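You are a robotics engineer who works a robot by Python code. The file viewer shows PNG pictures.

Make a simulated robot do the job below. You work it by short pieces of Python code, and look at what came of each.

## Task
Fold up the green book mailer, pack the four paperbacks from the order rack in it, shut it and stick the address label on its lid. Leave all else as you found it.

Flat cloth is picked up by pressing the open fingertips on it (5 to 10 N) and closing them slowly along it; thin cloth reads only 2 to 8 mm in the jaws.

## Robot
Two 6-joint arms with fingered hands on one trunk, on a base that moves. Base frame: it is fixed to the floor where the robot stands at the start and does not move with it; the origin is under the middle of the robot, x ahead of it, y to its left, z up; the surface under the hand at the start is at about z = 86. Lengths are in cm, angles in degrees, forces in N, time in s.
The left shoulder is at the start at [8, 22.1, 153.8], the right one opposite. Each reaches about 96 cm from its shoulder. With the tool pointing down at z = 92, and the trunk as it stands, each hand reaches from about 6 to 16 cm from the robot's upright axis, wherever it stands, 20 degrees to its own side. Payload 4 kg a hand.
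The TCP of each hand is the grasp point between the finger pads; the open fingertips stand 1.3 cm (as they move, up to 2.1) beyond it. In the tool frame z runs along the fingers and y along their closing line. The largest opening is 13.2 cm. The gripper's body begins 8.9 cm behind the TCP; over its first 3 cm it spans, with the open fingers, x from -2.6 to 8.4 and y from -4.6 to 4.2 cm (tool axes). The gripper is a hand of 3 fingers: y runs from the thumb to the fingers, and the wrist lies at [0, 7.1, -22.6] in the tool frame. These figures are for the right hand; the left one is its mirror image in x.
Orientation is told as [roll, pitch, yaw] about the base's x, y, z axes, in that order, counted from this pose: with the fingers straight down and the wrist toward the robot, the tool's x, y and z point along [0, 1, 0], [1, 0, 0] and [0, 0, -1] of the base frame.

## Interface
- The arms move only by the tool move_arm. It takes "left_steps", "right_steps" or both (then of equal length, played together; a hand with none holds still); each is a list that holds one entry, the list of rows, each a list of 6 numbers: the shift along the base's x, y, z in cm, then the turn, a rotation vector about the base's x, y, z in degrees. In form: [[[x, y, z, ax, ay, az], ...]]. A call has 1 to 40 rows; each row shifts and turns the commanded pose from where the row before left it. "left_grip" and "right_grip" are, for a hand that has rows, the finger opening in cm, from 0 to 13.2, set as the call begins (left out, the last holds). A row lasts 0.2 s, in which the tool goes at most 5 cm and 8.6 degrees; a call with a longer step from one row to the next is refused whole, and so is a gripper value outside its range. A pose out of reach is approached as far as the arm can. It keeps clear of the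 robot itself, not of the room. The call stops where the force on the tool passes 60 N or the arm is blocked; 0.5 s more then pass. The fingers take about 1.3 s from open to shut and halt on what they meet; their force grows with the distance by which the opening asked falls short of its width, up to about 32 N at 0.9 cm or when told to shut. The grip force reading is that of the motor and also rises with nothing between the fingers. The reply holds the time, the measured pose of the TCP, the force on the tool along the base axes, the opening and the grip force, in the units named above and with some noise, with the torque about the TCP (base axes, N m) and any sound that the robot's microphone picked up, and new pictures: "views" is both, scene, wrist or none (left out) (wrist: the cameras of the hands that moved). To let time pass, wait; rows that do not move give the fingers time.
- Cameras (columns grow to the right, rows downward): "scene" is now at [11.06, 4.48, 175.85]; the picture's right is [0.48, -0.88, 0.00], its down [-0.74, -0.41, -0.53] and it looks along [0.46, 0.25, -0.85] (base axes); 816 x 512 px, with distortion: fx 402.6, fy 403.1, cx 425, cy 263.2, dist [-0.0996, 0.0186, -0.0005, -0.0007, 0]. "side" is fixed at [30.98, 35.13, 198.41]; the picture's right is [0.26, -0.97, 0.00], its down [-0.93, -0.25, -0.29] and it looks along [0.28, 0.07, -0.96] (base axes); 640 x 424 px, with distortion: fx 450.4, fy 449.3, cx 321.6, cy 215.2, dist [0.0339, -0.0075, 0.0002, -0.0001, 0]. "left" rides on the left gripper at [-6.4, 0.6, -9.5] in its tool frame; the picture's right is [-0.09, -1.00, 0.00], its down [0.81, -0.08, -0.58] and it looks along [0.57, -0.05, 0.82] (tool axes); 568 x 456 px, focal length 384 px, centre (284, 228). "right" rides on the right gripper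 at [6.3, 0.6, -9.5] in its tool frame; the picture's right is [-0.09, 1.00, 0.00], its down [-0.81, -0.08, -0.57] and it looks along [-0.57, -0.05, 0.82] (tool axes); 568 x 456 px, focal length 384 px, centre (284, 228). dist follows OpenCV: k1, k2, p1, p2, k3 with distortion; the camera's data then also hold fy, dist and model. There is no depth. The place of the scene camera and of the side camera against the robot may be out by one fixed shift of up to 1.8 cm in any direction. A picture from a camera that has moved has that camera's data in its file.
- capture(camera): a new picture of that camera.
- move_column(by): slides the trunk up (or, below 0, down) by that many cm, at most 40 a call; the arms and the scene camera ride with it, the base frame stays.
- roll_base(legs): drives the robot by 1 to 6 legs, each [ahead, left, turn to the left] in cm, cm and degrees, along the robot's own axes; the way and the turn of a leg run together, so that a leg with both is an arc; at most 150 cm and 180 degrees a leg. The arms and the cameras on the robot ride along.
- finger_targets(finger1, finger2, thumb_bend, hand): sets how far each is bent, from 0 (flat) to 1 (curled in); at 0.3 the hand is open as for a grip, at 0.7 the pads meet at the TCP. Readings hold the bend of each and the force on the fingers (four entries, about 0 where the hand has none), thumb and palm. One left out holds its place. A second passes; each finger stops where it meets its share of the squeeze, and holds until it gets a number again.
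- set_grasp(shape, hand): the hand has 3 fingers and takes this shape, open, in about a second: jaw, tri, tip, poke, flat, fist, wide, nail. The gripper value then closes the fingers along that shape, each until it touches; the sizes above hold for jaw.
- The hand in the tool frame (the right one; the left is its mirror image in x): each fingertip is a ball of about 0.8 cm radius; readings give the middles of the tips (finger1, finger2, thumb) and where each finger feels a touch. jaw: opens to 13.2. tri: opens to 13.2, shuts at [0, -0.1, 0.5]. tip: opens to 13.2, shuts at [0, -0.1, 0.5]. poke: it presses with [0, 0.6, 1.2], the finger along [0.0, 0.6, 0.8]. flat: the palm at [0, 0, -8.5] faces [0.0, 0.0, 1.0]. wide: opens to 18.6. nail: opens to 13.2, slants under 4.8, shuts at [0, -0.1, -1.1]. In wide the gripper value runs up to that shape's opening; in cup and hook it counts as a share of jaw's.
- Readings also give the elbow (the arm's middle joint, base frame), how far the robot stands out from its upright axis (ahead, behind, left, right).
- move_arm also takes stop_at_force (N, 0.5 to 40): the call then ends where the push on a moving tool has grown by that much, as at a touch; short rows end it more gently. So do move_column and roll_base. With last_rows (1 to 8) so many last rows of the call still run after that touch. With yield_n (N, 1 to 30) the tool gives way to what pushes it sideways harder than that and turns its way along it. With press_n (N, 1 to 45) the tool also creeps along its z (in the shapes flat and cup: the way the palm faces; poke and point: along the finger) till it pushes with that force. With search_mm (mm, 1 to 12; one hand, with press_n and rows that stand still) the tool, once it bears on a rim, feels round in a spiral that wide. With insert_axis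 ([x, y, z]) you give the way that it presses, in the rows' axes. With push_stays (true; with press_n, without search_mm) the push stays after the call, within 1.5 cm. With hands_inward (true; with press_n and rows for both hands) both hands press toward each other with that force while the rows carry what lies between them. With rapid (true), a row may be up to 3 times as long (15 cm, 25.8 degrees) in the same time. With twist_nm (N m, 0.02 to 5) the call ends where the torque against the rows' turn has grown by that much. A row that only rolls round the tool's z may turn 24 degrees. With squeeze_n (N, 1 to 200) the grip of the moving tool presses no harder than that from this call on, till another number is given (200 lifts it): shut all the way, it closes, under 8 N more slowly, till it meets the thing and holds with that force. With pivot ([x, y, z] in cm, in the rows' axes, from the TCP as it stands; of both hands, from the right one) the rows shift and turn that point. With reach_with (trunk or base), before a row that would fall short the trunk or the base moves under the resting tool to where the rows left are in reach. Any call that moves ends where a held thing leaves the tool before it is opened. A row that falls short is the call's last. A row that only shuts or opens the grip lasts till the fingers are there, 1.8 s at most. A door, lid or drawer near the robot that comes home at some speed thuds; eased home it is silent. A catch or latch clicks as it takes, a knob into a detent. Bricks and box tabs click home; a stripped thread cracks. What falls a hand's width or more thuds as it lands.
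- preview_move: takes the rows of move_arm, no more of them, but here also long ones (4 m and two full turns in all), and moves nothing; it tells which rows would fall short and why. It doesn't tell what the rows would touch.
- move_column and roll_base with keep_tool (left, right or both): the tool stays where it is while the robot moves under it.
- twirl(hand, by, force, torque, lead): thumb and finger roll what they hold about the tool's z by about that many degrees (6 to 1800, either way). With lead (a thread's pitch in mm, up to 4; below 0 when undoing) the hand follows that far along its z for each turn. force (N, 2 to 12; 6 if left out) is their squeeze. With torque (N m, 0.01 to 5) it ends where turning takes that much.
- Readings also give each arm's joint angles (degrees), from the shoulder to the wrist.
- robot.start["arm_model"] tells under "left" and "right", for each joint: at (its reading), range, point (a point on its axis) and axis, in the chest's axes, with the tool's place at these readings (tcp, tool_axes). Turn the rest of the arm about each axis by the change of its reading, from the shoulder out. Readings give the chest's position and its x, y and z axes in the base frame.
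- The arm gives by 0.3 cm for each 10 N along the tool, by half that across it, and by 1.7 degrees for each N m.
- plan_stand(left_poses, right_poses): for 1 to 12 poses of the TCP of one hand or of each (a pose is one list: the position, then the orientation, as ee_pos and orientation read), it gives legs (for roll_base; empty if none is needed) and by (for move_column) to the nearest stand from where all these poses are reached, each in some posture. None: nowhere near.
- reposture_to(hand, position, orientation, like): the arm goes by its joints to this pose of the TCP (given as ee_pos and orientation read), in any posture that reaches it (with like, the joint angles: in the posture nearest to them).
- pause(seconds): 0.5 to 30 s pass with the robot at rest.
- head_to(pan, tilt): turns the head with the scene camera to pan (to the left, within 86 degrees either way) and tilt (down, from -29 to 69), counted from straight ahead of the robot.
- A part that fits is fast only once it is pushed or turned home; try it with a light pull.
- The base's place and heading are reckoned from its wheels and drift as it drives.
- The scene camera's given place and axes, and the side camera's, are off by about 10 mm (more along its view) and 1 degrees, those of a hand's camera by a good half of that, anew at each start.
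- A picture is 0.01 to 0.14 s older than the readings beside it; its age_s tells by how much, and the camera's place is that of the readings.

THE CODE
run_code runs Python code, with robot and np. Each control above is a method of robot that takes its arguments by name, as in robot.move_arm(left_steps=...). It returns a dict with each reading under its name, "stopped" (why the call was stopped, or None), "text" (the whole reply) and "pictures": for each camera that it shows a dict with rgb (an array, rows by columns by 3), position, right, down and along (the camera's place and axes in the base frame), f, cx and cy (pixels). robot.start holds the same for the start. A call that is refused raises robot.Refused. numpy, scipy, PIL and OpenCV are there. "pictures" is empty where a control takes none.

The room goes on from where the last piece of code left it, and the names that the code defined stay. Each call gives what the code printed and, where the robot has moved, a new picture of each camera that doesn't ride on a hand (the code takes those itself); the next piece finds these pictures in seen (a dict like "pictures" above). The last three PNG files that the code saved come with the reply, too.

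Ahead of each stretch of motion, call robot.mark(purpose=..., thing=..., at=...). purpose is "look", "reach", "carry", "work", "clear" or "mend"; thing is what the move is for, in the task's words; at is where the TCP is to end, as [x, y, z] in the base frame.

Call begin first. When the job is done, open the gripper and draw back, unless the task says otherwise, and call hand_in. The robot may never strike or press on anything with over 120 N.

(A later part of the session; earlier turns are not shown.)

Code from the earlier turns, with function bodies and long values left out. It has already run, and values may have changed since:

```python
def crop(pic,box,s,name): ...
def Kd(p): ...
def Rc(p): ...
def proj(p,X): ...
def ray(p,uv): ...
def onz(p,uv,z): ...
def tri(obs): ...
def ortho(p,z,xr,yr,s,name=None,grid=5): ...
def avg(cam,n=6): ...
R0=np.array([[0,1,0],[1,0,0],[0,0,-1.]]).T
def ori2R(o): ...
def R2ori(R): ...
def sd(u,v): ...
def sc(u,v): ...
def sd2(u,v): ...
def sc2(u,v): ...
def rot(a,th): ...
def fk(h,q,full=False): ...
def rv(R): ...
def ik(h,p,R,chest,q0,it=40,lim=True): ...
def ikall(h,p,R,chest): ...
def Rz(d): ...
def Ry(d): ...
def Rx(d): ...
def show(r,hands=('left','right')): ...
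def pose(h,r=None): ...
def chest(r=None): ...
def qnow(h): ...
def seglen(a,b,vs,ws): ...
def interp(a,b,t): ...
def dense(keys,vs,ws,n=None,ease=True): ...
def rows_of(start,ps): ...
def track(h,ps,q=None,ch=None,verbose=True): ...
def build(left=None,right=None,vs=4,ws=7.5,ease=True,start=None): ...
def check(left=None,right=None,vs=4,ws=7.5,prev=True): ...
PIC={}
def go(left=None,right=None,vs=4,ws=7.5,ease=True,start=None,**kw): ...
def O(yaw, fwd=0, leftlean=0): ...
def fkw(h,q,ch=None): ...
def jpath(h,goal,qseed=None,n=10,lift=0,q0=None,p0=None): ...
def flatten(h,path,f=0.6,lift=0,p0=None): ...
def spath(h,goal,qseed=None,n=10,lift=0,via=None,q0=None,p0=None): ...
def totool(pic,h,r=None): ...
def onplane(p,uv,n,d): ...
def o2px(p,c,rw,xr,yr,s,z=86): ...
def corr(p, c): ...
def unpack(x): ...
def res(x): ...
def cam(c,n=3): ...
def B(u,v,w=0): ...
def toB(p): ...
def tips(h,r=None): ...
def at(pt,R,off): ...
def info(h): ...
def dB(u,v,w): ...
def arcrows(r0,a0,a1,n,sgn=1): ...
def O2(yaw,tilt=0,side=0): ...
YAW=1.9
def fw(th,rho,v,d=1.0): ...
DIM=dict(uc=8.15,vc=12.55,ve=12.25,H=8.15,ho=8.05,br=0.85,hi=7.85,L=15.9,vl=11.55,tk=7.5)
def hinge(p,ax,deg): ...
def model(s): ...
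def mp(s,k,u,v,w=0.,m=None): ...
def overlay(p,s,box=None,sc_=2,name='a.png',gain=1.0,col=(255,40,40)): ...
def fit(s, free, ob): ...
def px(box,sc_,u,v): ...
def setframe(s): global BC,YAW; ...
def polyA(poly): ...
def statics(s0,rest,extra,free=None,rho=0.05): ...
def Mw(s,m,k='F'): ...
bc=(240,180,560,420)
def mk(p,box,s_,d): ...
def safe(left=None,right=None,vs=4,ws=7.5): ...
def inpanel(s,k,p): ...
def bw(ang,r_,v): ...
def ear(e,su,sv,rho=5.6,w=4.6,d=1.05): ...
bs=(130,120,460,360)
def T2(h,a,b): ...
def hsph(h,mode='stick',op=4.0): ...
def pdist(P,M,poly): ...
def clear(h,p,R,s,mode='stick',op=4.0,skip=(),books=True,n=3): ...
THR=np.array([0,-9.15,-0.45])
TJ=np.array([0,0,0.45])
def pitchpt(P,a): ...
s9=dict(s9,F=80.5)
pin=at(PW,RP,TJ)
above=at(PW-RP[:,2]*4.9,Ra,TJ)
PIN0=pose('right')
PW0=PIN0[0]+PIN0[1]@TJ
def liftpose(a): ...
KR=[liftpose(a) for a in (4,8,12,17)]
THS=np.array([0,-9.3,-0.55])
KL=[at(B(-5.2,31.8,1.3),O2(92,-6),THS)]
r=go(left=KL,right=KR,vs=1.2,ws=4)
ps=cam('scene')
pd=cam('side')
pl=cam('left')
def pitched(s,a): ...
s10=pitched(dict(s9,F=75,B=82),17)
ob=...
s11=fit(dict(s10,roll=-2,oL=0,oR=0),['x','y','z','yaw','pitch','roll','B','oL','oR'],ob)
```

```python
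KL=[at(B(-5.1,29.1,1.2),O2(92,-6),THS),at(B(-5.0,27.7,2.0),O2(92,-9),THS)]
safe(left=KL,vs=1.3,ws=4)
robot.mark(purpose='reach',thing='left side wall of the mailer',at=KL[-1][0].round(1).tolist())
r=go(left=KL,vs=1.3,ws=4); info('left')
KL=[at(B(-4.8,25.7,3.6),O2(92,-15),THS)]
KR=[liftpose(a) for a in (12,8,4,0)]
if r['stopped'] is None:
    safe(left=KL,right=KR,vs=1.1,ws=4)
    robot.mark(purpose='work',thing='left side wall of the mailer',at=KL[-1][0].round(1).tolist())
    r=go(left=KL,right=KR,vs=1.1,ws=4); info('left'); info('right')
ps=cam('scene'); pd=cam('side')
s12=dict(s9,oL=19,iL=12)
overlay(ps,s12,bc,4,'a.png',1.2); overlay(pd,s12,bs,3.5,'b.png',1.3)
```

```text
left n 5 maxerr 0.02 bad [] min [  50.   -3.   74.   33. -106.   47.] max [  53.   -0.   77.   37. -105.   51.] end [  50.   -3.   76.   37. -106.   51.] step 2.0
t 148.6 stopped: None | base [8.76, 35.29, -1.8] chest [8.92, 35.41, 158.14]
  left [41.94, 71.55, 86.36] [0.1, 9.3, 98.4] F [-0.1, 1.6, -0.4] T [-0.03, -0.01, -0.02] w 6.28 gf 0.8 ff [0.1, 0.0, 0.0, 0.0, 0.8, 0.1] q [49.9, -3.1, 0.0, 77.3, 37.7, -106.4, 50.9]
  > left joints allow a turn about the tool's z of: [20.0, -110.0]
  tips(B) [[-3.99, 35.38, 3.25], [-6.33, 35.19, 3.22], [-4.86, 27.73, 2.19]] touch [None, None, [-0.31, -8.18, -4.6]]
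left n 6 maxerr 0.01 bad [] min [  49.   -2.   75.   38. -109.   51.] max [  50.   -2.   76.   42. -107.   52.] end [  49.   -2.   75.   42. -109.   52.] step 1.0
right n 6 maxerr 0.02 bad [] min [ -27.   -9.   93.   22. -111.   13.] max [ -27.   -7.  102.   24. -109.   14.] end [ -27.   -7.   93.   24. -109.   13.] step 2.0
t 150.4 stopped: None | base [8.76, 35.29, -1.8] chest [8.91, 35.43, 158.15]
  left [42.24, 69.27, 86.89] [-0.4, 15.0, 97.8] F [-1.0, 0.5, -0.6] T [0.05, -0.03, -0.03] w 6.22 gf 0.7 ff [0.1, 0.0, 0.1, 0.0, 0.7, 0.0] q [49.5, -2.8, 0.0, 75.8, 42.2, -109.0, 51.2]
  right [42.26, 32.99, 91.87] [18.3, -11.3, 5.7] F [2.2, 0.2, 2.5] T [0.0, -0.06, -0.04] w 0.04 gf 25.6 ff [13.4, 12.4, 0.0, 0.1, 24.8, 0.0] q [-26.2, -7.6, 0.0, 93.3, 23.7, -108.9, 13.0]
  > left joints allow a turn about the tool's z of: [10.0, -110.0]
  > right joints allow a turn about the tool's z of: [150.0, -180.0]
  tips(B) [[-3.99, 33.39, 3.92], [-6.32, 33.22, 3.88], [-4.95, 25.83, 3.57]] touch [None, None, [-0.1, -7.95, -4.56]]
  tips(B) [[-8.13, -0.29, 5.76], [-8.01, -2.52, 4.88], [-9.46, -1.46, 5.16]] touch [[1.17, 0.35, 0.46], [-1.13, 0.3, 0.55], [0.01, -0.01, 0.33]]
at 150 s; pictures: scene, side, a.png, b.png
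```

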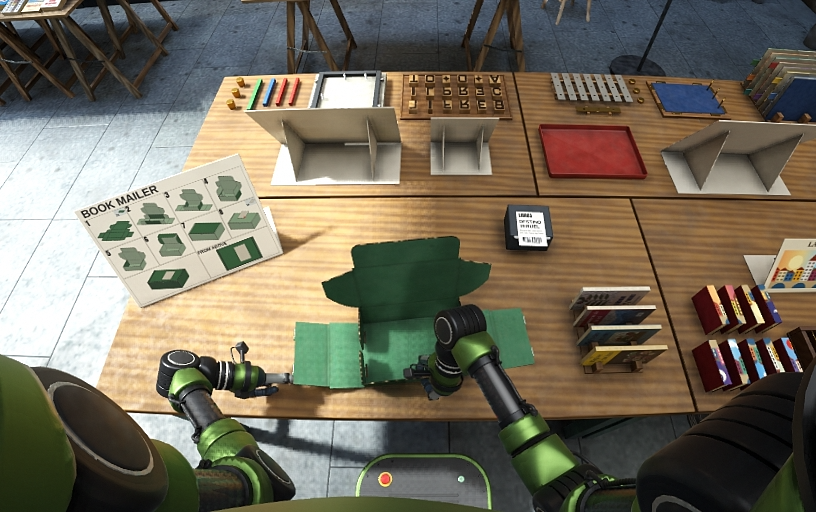

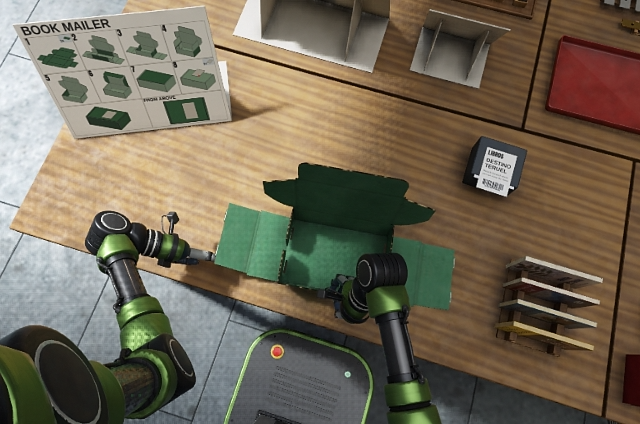

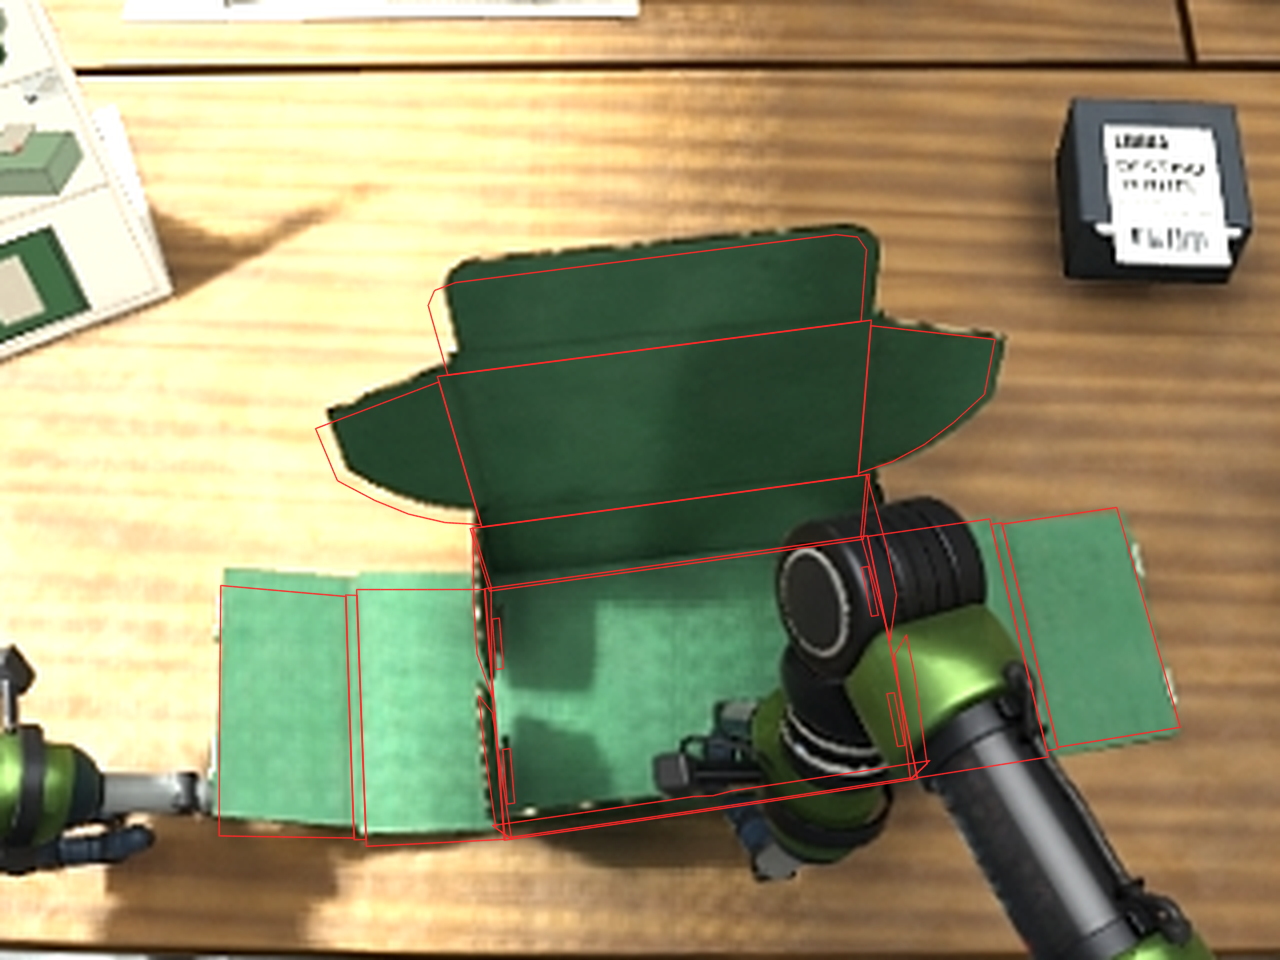

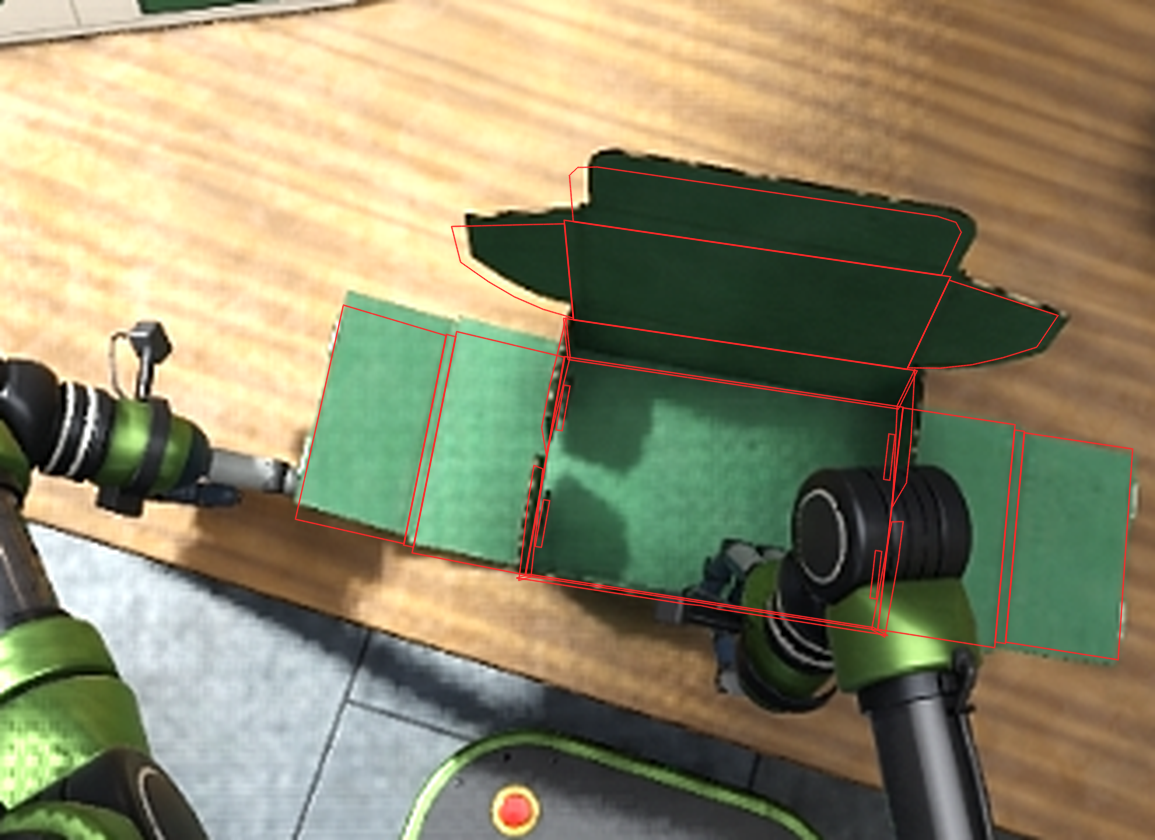

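```python
ob=mk(ps,bc,4,{('iL',(-7.6,29.32)):(218,820),('iL',(7.6,29.32)):(224,568),('oL',(8.1,20.75)):(358,574),('oL',(-8.1,20.75)):(366,831),('iR',(7.6,-29.32)):(1119,508),('iR',(-7.6,-29.32)):(1180,732),('wL',(28.9,18.7)):(328,410),('wR',(28.9,-18.7)):(1005,336)})+mk(pd,bs,3.5,{('iL',(-7.6,29.32)):(298,503),('iL',(7.6,29.32)):(348,292),('oL',(8.1,20.75)):(460,317),('iR',(7.6,-29.32)):(1133,451),('iR',(-7.6,-29.32)):(1115,663),('wL',(28.9,18.7)):(466,214),('wR',(28.9,-18.7)):(1068,317)})
s12=fit(dict(s12,roll=0),['x','y','yaw','roll','B','oL','iL'],ob)
setframe(s12); info('right'); info('left')
overlay(ps,s12,bc,4,'a.png',1.2); overlay(cam('right'),dict(s12,F=78),None,1.6,'c.png',1.3)
```

```text
{'x': 51.54, 'y': 35.39, 'yaw': 5.08, 'roll': 1.14, 'B': 84.9, 'oL': 17.91, 'iL': 11.0} res [0.1 0.5 0.1 0.2 0.5 0.2 0.3 0.1 0.  0.7 0.5 0.4 0.2 0.1 0.2 0.6 0.2 0.3 0.2 0.1 0.6 0.8 0.2 0.1 0.2 0.6 0.3 0.2 0.1 0.3]
  tips(B) [[-8.6, -0.28, 5.76], [-8.44, -2.51, 4.88], [-9.91, -1.48, 5.16]] touch [[1.17, 0.35, 0.46], [-1.13, 0.3, 0.55], [0.01, -0.01, 0.33]]
  tips(B) [[-5.06, 33.47, 3.92], [-7.39, 33.25, 3.88], [-5.89, 25.89, 3.57]] touch [None, None, [-0.1, -7.95, -4.56]]
at 150 s; pictures: a.png, c.png
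```

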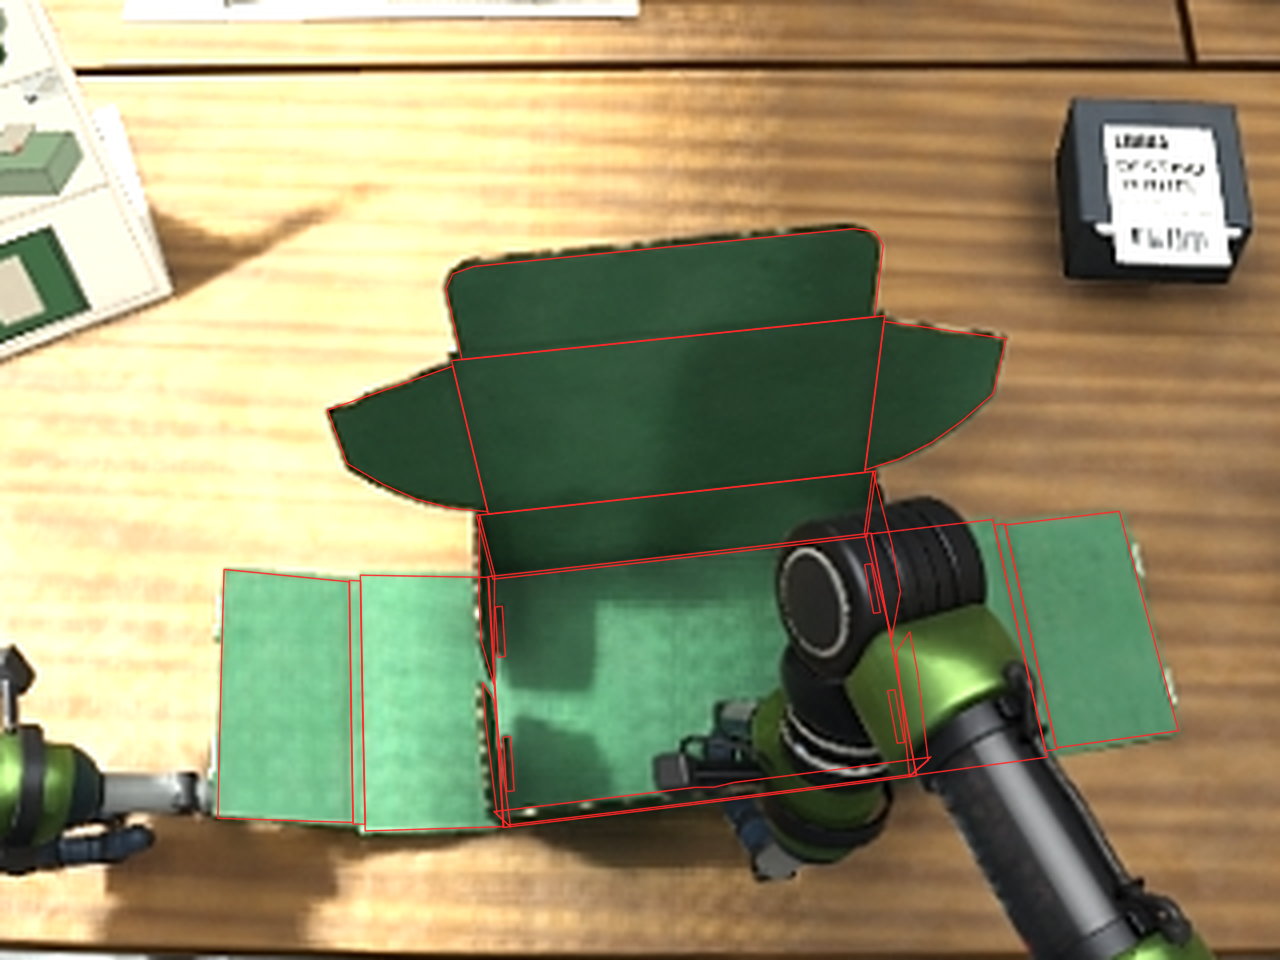

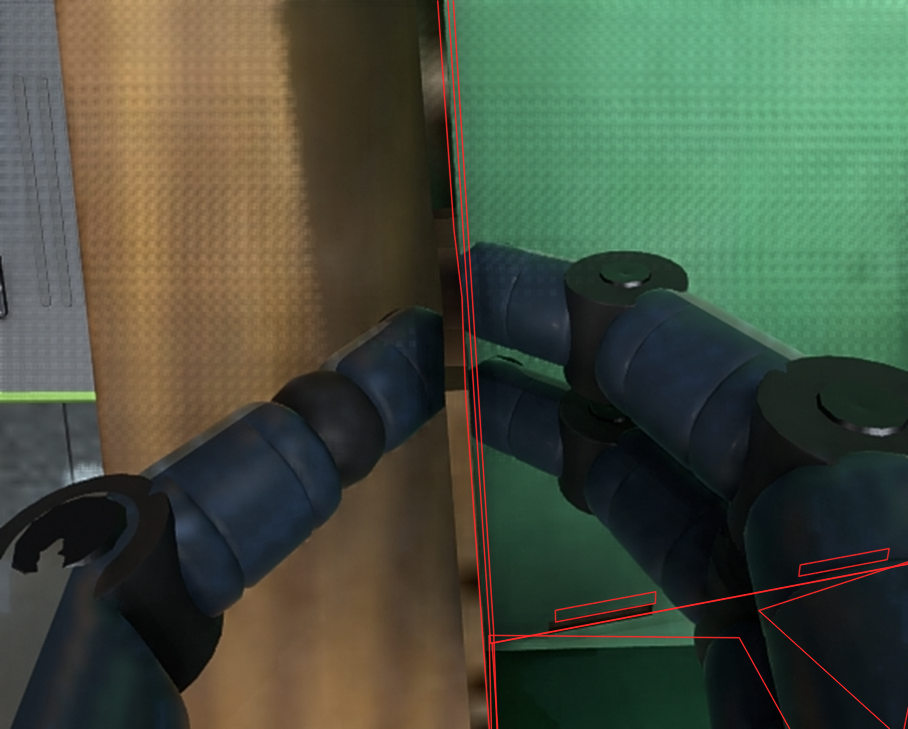

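```python
robot.mark(purpose='work',thing='front wall of the mailer, held down and square',at=(pose('right')[0]+dB(1,0,-0.3)).round(1).tolist())
rows=[[0]*6]*2+[dB(0.25,0,0)+[0,0,0]]*4+[[0]*6]
r=robot.move_arm(right_steps=[rows],press_n=12,insert_axis=[0,0,-1],push_stays=True); show(r,('right','left')); info('right'); info('left')
ps=cam('scene'); pd=cam('side'); s13=dict(s12,roll=0,F=89.5,oL=19.5)
overlay(ps,s13,bc,4,'a.png',1.2); overlay(pd,s13,bs,3.5,'b.png',1.3)
```

```text
t 152.1 stopped: None | base [8.76, 35.29, -1.8] chest [8.63, 35.41, 158.12]
  right [43.19, 32.96, 91.56] [18.4, -11.1, 6.1] F [-2.7, -1.5, 13.0] T [-0.01, 0.08, -0.05] w 0.1 gf 25.8 ff [14.8, 12.9, 0.1, 0.0, 30.3, 0.0] q [-25.6, -6.1, 0.0, 91.4, 23.5, -109.0, 12.2]
  left [42.26, 69.24, 86.98] [-0.4, 15.0, 97.8] F [-0.7, 0.5, -1.5] T [0.02, 0.02, -0.03] w 6.22 gf 0.9 ff [0.1, 0.0, 0.0, 0.0, 0.8, 0.0] q [49.5, -2.8, 0.0, 75.7, 42.3, -108.9, 51.3]
  > right joints allow a turn about the tool's z of: [150.0, -180.0]
  tips(B) [[-7.68, -0.39, 5.45], [-7.7, -2.69, 4.69], [-8.99, -1.59, 4.85]] touch [[1.17, 0.38, 0.23], [-1.07, 0.22, 0.27], [0.04, -0.04, 0.33]]
  tips(B) [[-5.04, 33.44, 4.01], [-7.37, 33.22, 3.97], [-5.87, 25.86, 3.66]] touch [None, None, [0.0, -8.22, -4.38]]
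at 152 s; pictures: scene, side, a.png, b.png
```

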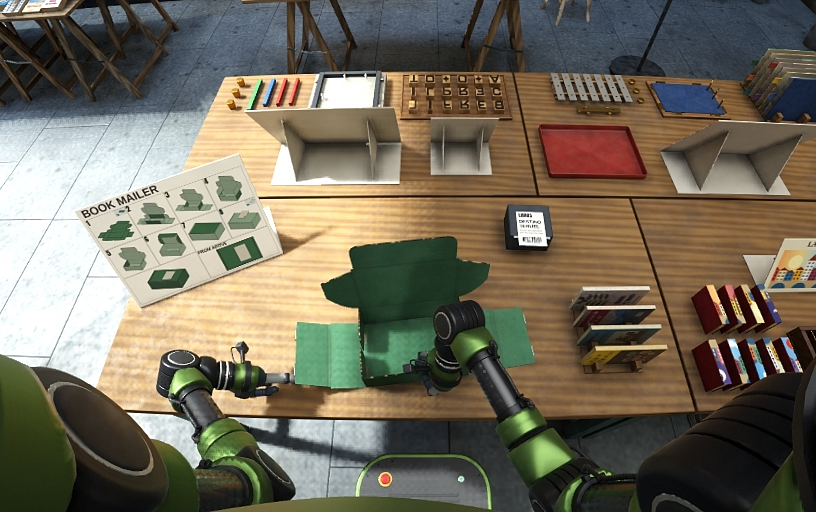

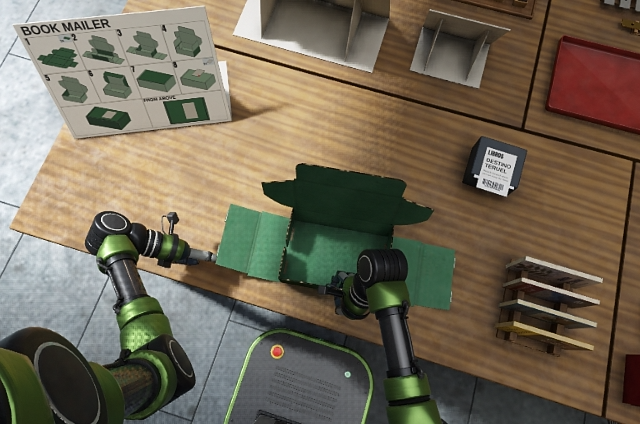

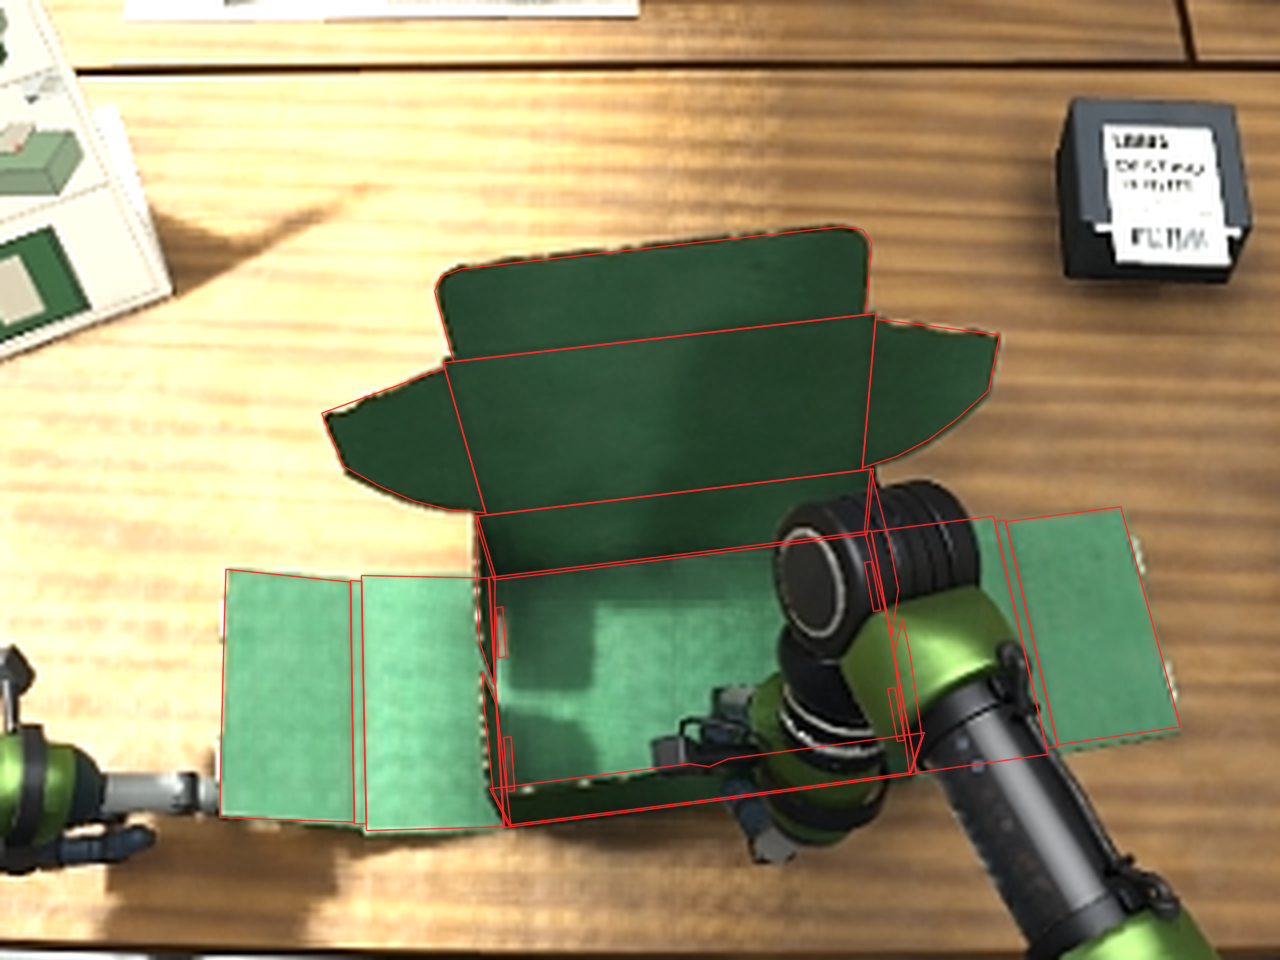

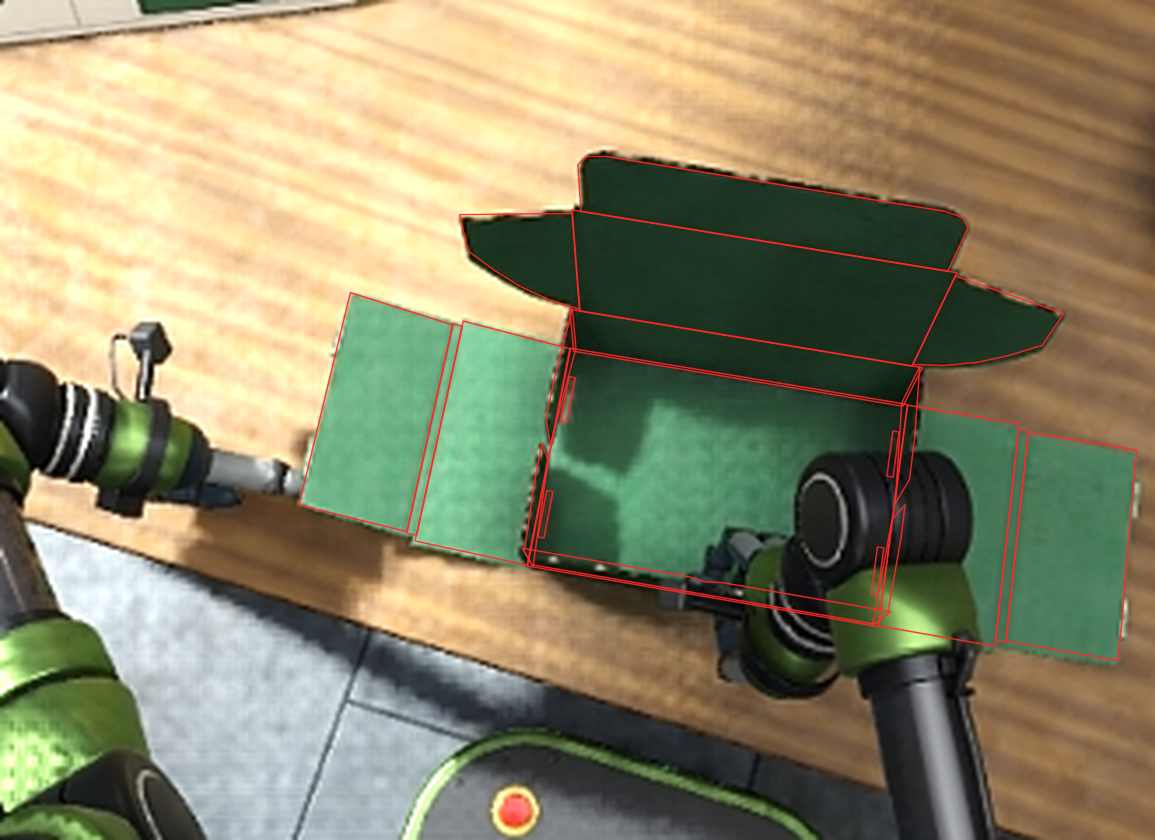

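```python
s13=dict(s13,F=88)
V2=12.55+DIM['ho']+DIM['br']
def sidept(s,n,th,al,rho,u,gap=1.0):
    sg=1 if n=='L' else -1
    return mp(dict(s,**{'o'+n:th,'i'+n:al}),'i'+n,u,sg*(V2+rho),-0.15-gap)
ST=[(30,19,5.3,-5.4,-19,1.5),(42,26,5.5,-5,-23,1.2),(55,29,5.6,-4.6,-25,1.0),(68,30,5.7,-4.2,-26,1.0),(80,30,5.8,-4,-27,1.0),(90,32,5.9,-3.8,-28,1.0),(90,46,6.0,-3.8,-29,1.0),(90,60,6.1,-3.8,-30,1.0)]
KL=[at(sidept(s13,'L',th,al,rho,u,g),O2(93,t),THS) for th,al,rho,u,t,g in ST]
for (th,al,*_),(p,R) in zip(ST,KL): print(th,al,toB(p+R@THS).round(1),clear('left',p,R,dict(s13,oL=th,iL=al)))
def handgap(pl,ml,ol,pr,mr,or_):
    A=hsph('left',ml,ol);Bq=hsph('right',mr,or_)
    PA=np.array([c for c,_,_ in A])@pl[1].T+pl[0];PB=np.array([c for c,_,_ in Bq])@pr[1].T+pr[0]
    d=np.linalg.norm(PA[:,None]-PB[None],axis=2)-np.array([a[1] for a in A])[:,None]-np.array([b[1] for b in Bq])[None]
    i,j=np.unravel_index(d.argmin(),d.shape); return round(float(d.min()),1),A[i][2],Bq[j][2]
print(handgap(KL[-1],'stick',0,pose('right'),'jaw',2), clear('right',*pose('right'),dict(s13,oL=90,iL=90),'jaw',2,skip=('F','base')))
check(left=KL,vs=1.8,ws=5)
```

```text
30 19 [-5.4 24.8  7.4] [('iL:thumb', 0.2), ('table:fing', 4.4), ('bL:thumb', 4.5)]
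42 26 [-5.  22.2 10.6] [('iL:thumb', -0.1), ('bL:thumb', 4.7), ('oL:thumb', 5.4)]
55 29 [-4.6 19.1 12.7] [('iL:thumb', -0.3), ('bL:thumb', 4.9), ('oL:thumb', 5.5)]
68 30 [-4.2 15.9 14. ] [('iL:thumb', -0.2), ('bL:thumb', 5.0), ('oL:thumb', 5.7)]
80 30 [-4.  12.9 14.4] [('iL:thumb', -0.2), ('bL:thumb', 5.1), ('oL:thumb', 5.8)]
90 32 [-3.8 10.1 14.3] [('iL:thumb', -0.1), ('bL:thumb', 5.2), ('oL:thumb', 5.9)]
90 46 [-3.8  8.6 13.6] [('iL:thumb', -0.1), ('bL:fing', 4.2), ('oL:fing', 4.4)]
90 60 [-3.8  7.4 12.6] [('iL:thumb', 0.0), ('bL:fing', 2.6), ('oL:fing', 2.7)]
(7.1, 'thumb', 'cam') [('table:thumb', 3.9), ('iL:fing', 4.3), ('eFR:lug', 6.9)]
left n 15 maxerr 0.51 bad [4] min [  24.  -12.   76.   43. -115.   53.] max [ 49.  -2.  94.  67. -98.  75.] end [ 24. -12.  90.  67. -98.  74.] step 3.0
left hand would fall short: row 5 (row 5: joint 5 at its end (1 is at the shoulder); short by 0.8 cm and 1.0 degrees; another posture of the arm reaches the last pose; with reach_with the robot looks for a place from which the rows are in reach)
left fingertips at the last pose, as now bent (base frame): [[47.2, 49.9, 97.3], [44.9, 49.6, 97.3], [47.1, 42.5, 98.9]]
at 152 s; pictures: scene, side
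```

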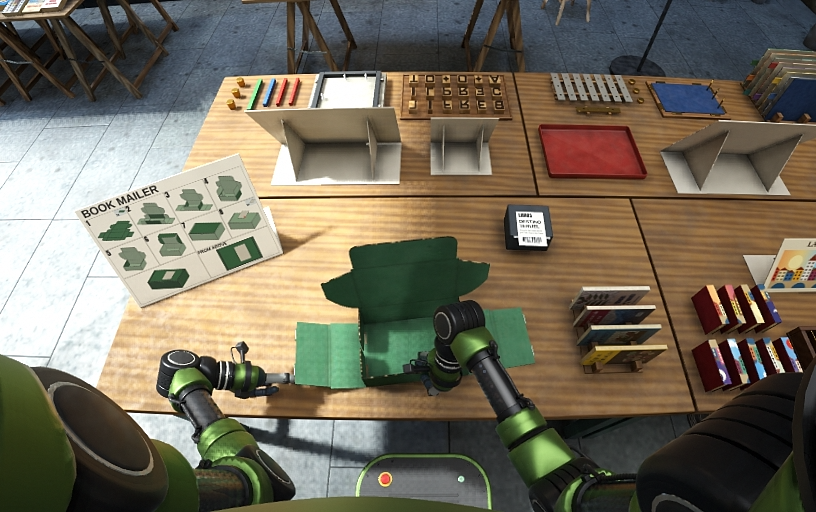

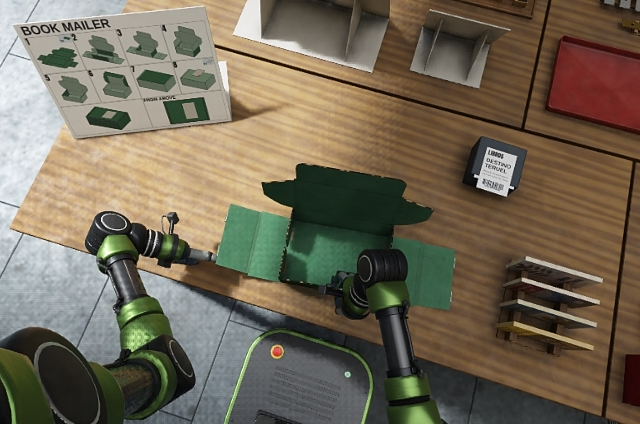

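```python
YS=[96,99,99,98,96,94,93,93]
KL=[at(sidept(s13,'L',th,al,rho,u,g),O2(y,t),THS) for (th,al,rho,u,t,g),y in zip(ST,YS)]
safe(left=KL[:6],vs=1.8,ws=5)
robot.mark(purpose='work',thing='left side wall of the mailer',at=KL[5][0].round(1).tolist())
r=go(left=KL[:6],vs=1.8,ws=5); show(r,('right',)); info('left')
ps=cam('scene'); pd=cam('side'); s14=dict(s13,oL=90,iL=32,eFL=90,eBL=90)
overlay(ps,s14,bc,4,'a.png',1.2); overlay(pd,s14,bs,3.5,'b.png',1.3); overlay(cam('left'),s14,None,1.6,'c.png',1.3)
```

```text
left n 13 maxerr 0.02 bad [] min [  28.  -13.   77.   44. -113.   53.] max [  50.   -3.   96.   65. -103.   76.] end [  28.  -13.   95.   65. -103.   76.] step 3.0
t 155.1 stopped: None | base [8.76, 35.29, -1.8] chest [8.62, 35.38, 158.12]
  left [45.42, 52.84, 95.78] [0.4, 28.2, 99.5] F [-0.5, 1.9, 0.7] T [-0.11, -0.01, 0.01] w 6.18 gf 0.8 ff [0.0, 0.0, 0.0, 0.0, 1.7, 0.0] q [28.4, -13.7, 0.0, 95.6, 65.4, -102.5, 76.4]
  > left joints allow a turn about the tool's z of: [20.0, -60.0]
t 155.1 stopped: None | base [8.76, 35.29, -1.8] chest [8.62, 35.38, 158.12]
  right [43.2, 32.96, 91.56] [18.3, -11.1, 6.0] F [-2.0, -2.1, 12.9] T [-0.02, 0.04, -0.05] w 0.1 gf 25.4 ff [15.3, 11.9, 0.0, 0.1, 29.0, 0.0] q [-25.7, -6.1, 0.0, 91.4, 23.5, -109.0, 12.3]
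  > left joints allow a turn about the tool's z of: [20.0, -60.0]
  tips(B) [[-3.34, 17.64, 12.97], [-5.66, 17.37, 12.99], [-3.95, 10.08, 14.25]] touch [None, None, [0.48, -10.18, -0.24]]
at 155 s; pictures: scene, side, a.png, b.png, c.png
```

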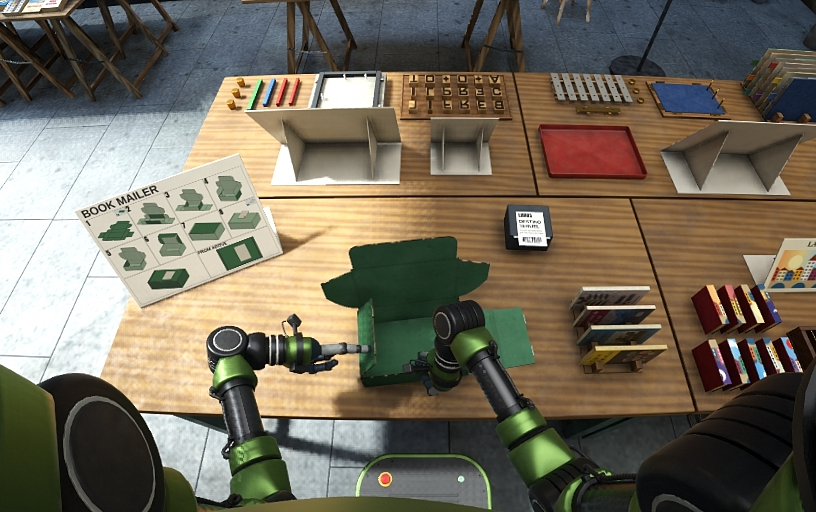

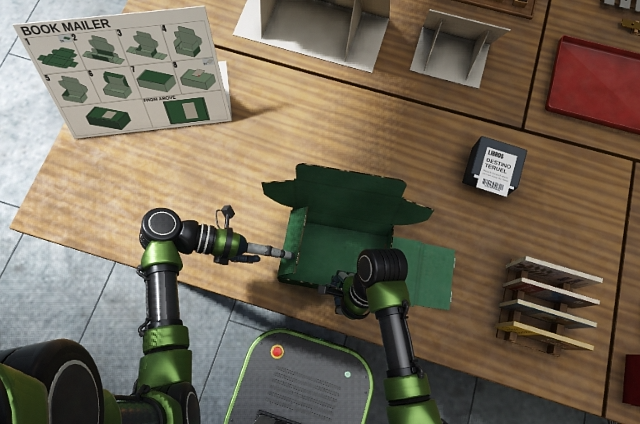

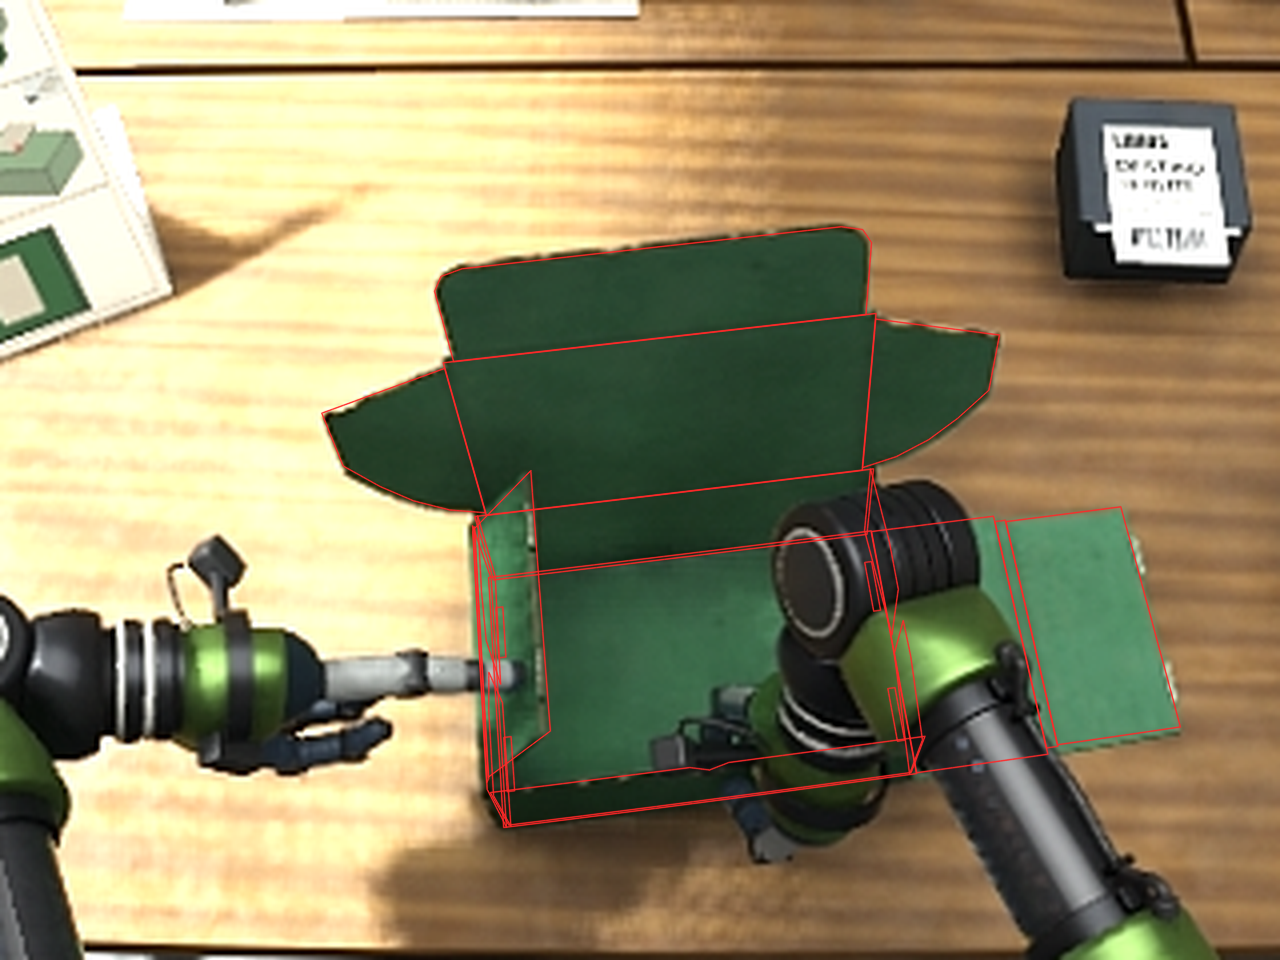

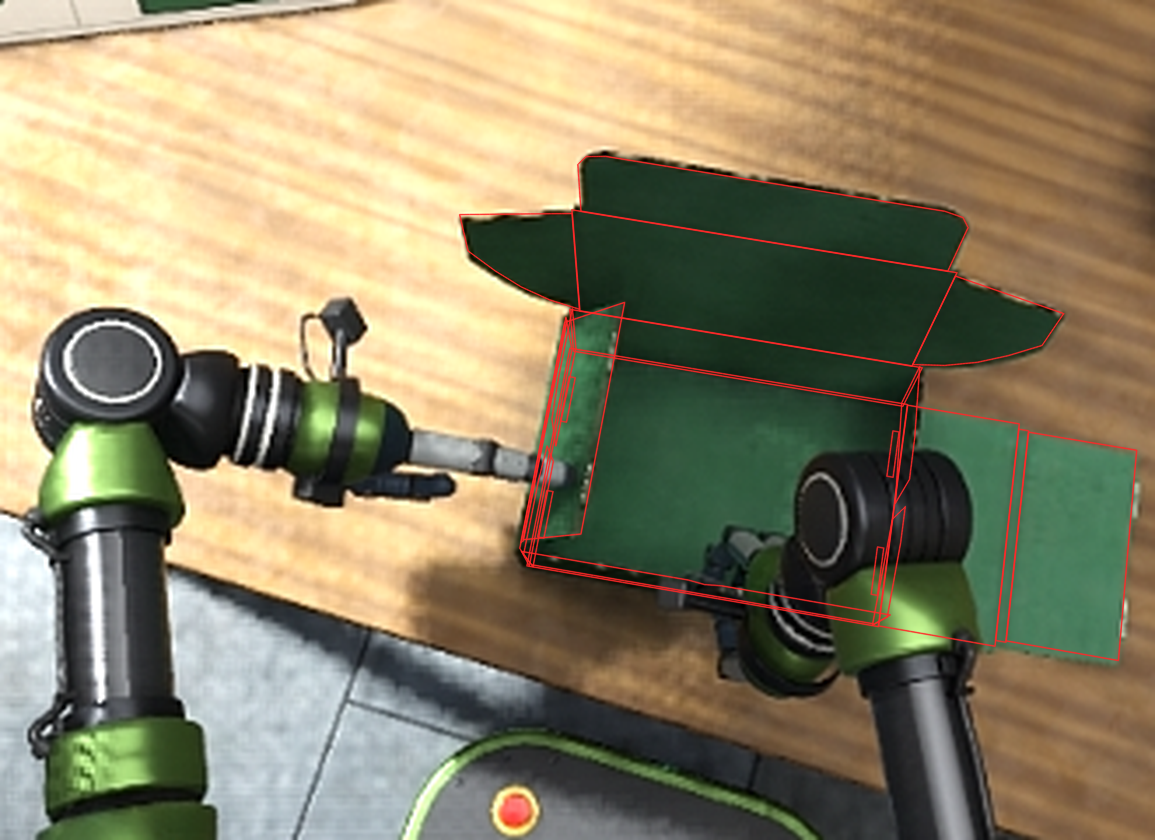

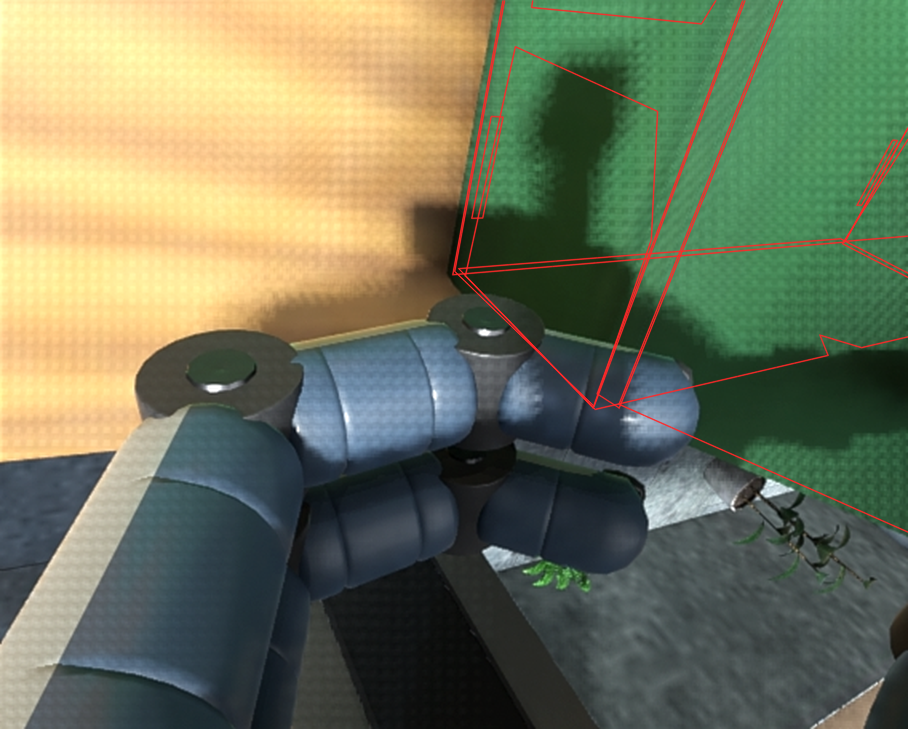

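```python
KL=[at(sidept(s13,'L',89.5,al,6.0,-3.8,1.0),O2(y,t),THS) for al,y,t in ((43,93,-29),(54,92,-29.5),(66,91,-30))]
print(toB(KL[-1][0]+KL[-1][1]@THS), clear('left',*KL[-1],dict(s14,iL=66)))
safe(left=KL,vs=1.2,ws=5)
robot.mark(purpose='work',thing='left inner wall of the mailer',at=KL[-1][0].round(1).tolist())
r=go(left=KL,vs=1.2,ws=5); info('left')
if r['stopped'] is None:
    r=robot.finger_targets(finger1=0.68,finger2=0.68,thumb_bend=0.38,hand='left'); show(r,('left','right')); info('left'); print(r['left_fingertips'])
ps=cam('scene'); pd=cam('side'); s14=dict(s14,iL=88)
overlay(ps,s14,bc,4,'a.png',1.2); overlay(pd,s14,bs,3.5,'b.png',1.3); overlay(cam('left'),s14,None,1.6,'c.png',1.3)
```

```text
[-3.8   7.19 12.06] [('iL:thumb', 0.1), ('bL:fing', 2.2), ('oL:fing', 2.2)]
left n 5 maxerr 0.02 bad [] min [  23.  -13.   88.   66. -102.   73.] max [ 28. -11.  94.  67. -99.  76.] end [ 23. -11.  88.  67. -99.  73.] step 2.0
t 156.6 stopped: None | base [8.76, 35.29, -1.8] chest [8.62, 35.38, 158.12]
  left [46.48, 50.02, 93.23] [0.0, 30.1, 96.1] F [0.8, 2.2, 1.2] T [-0.2, -0.05, -0.01] w 6.24 gf 0.9 ff [0.0, 0.0, 0.0, 0.0, 2.1, 0.1] q [23.1, -11.3, 0.0, 88.1, 67.0, -99.0, 72.4]
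  > left joints allow a turn about the tool's z of: [30.0, -90.0]
  tips(B) [[-2.57, 14.79, 10.44], [-4.91, 14.64, 10.44], [-3.56, 7.37, 12.13]] touch [None, None, [-0.03, -9.2, 0.09]]
t 157.9 stopped: None | base [8.76, 35.29, -1.8] chest [8.72, 35.46, 158.14]
  left [46.47, 49.82, 93.33] [0.0, 30.1, 96.2] F [0.1, -0.4, 2.5] T [-0.19, -0.03, 0.0] w 7.29 gf 1.4 ff [0.0, 0.1, 0.1, 0.1, 2.4, 0.0] q [23.0, -11.3, 0.0, 88.2, 67.1, -98.8, 72.5]
  right [43.2, 32.96, 91.56] [18.4, -11.1, 6.0] F [-2.4, -0.1, 12.2] T [0.0, 0.09, -0.06] w 0.1 gf 25.8 ff [15.2, 11.9, 0.0, 0.1, 28.9, 0.0] q [-25.7, -6.1, 0.0, 91.4, 23.6, -109.0, 12.3]
  tips(B) [[-2.59, 15.5, 6.23], [-4.92, 15.34, 6.27], [-3.68, 8.03, 10.94]] touch [None, None, [0.0, -7.66, 0.88]]
[[-1.2, 0.97, 0.36], [1.14, 0.85, 0.38], [0.04, -7.84, 0.02]]
at 158 s; pictures: scene, side, a.png, b.png, c.png
```

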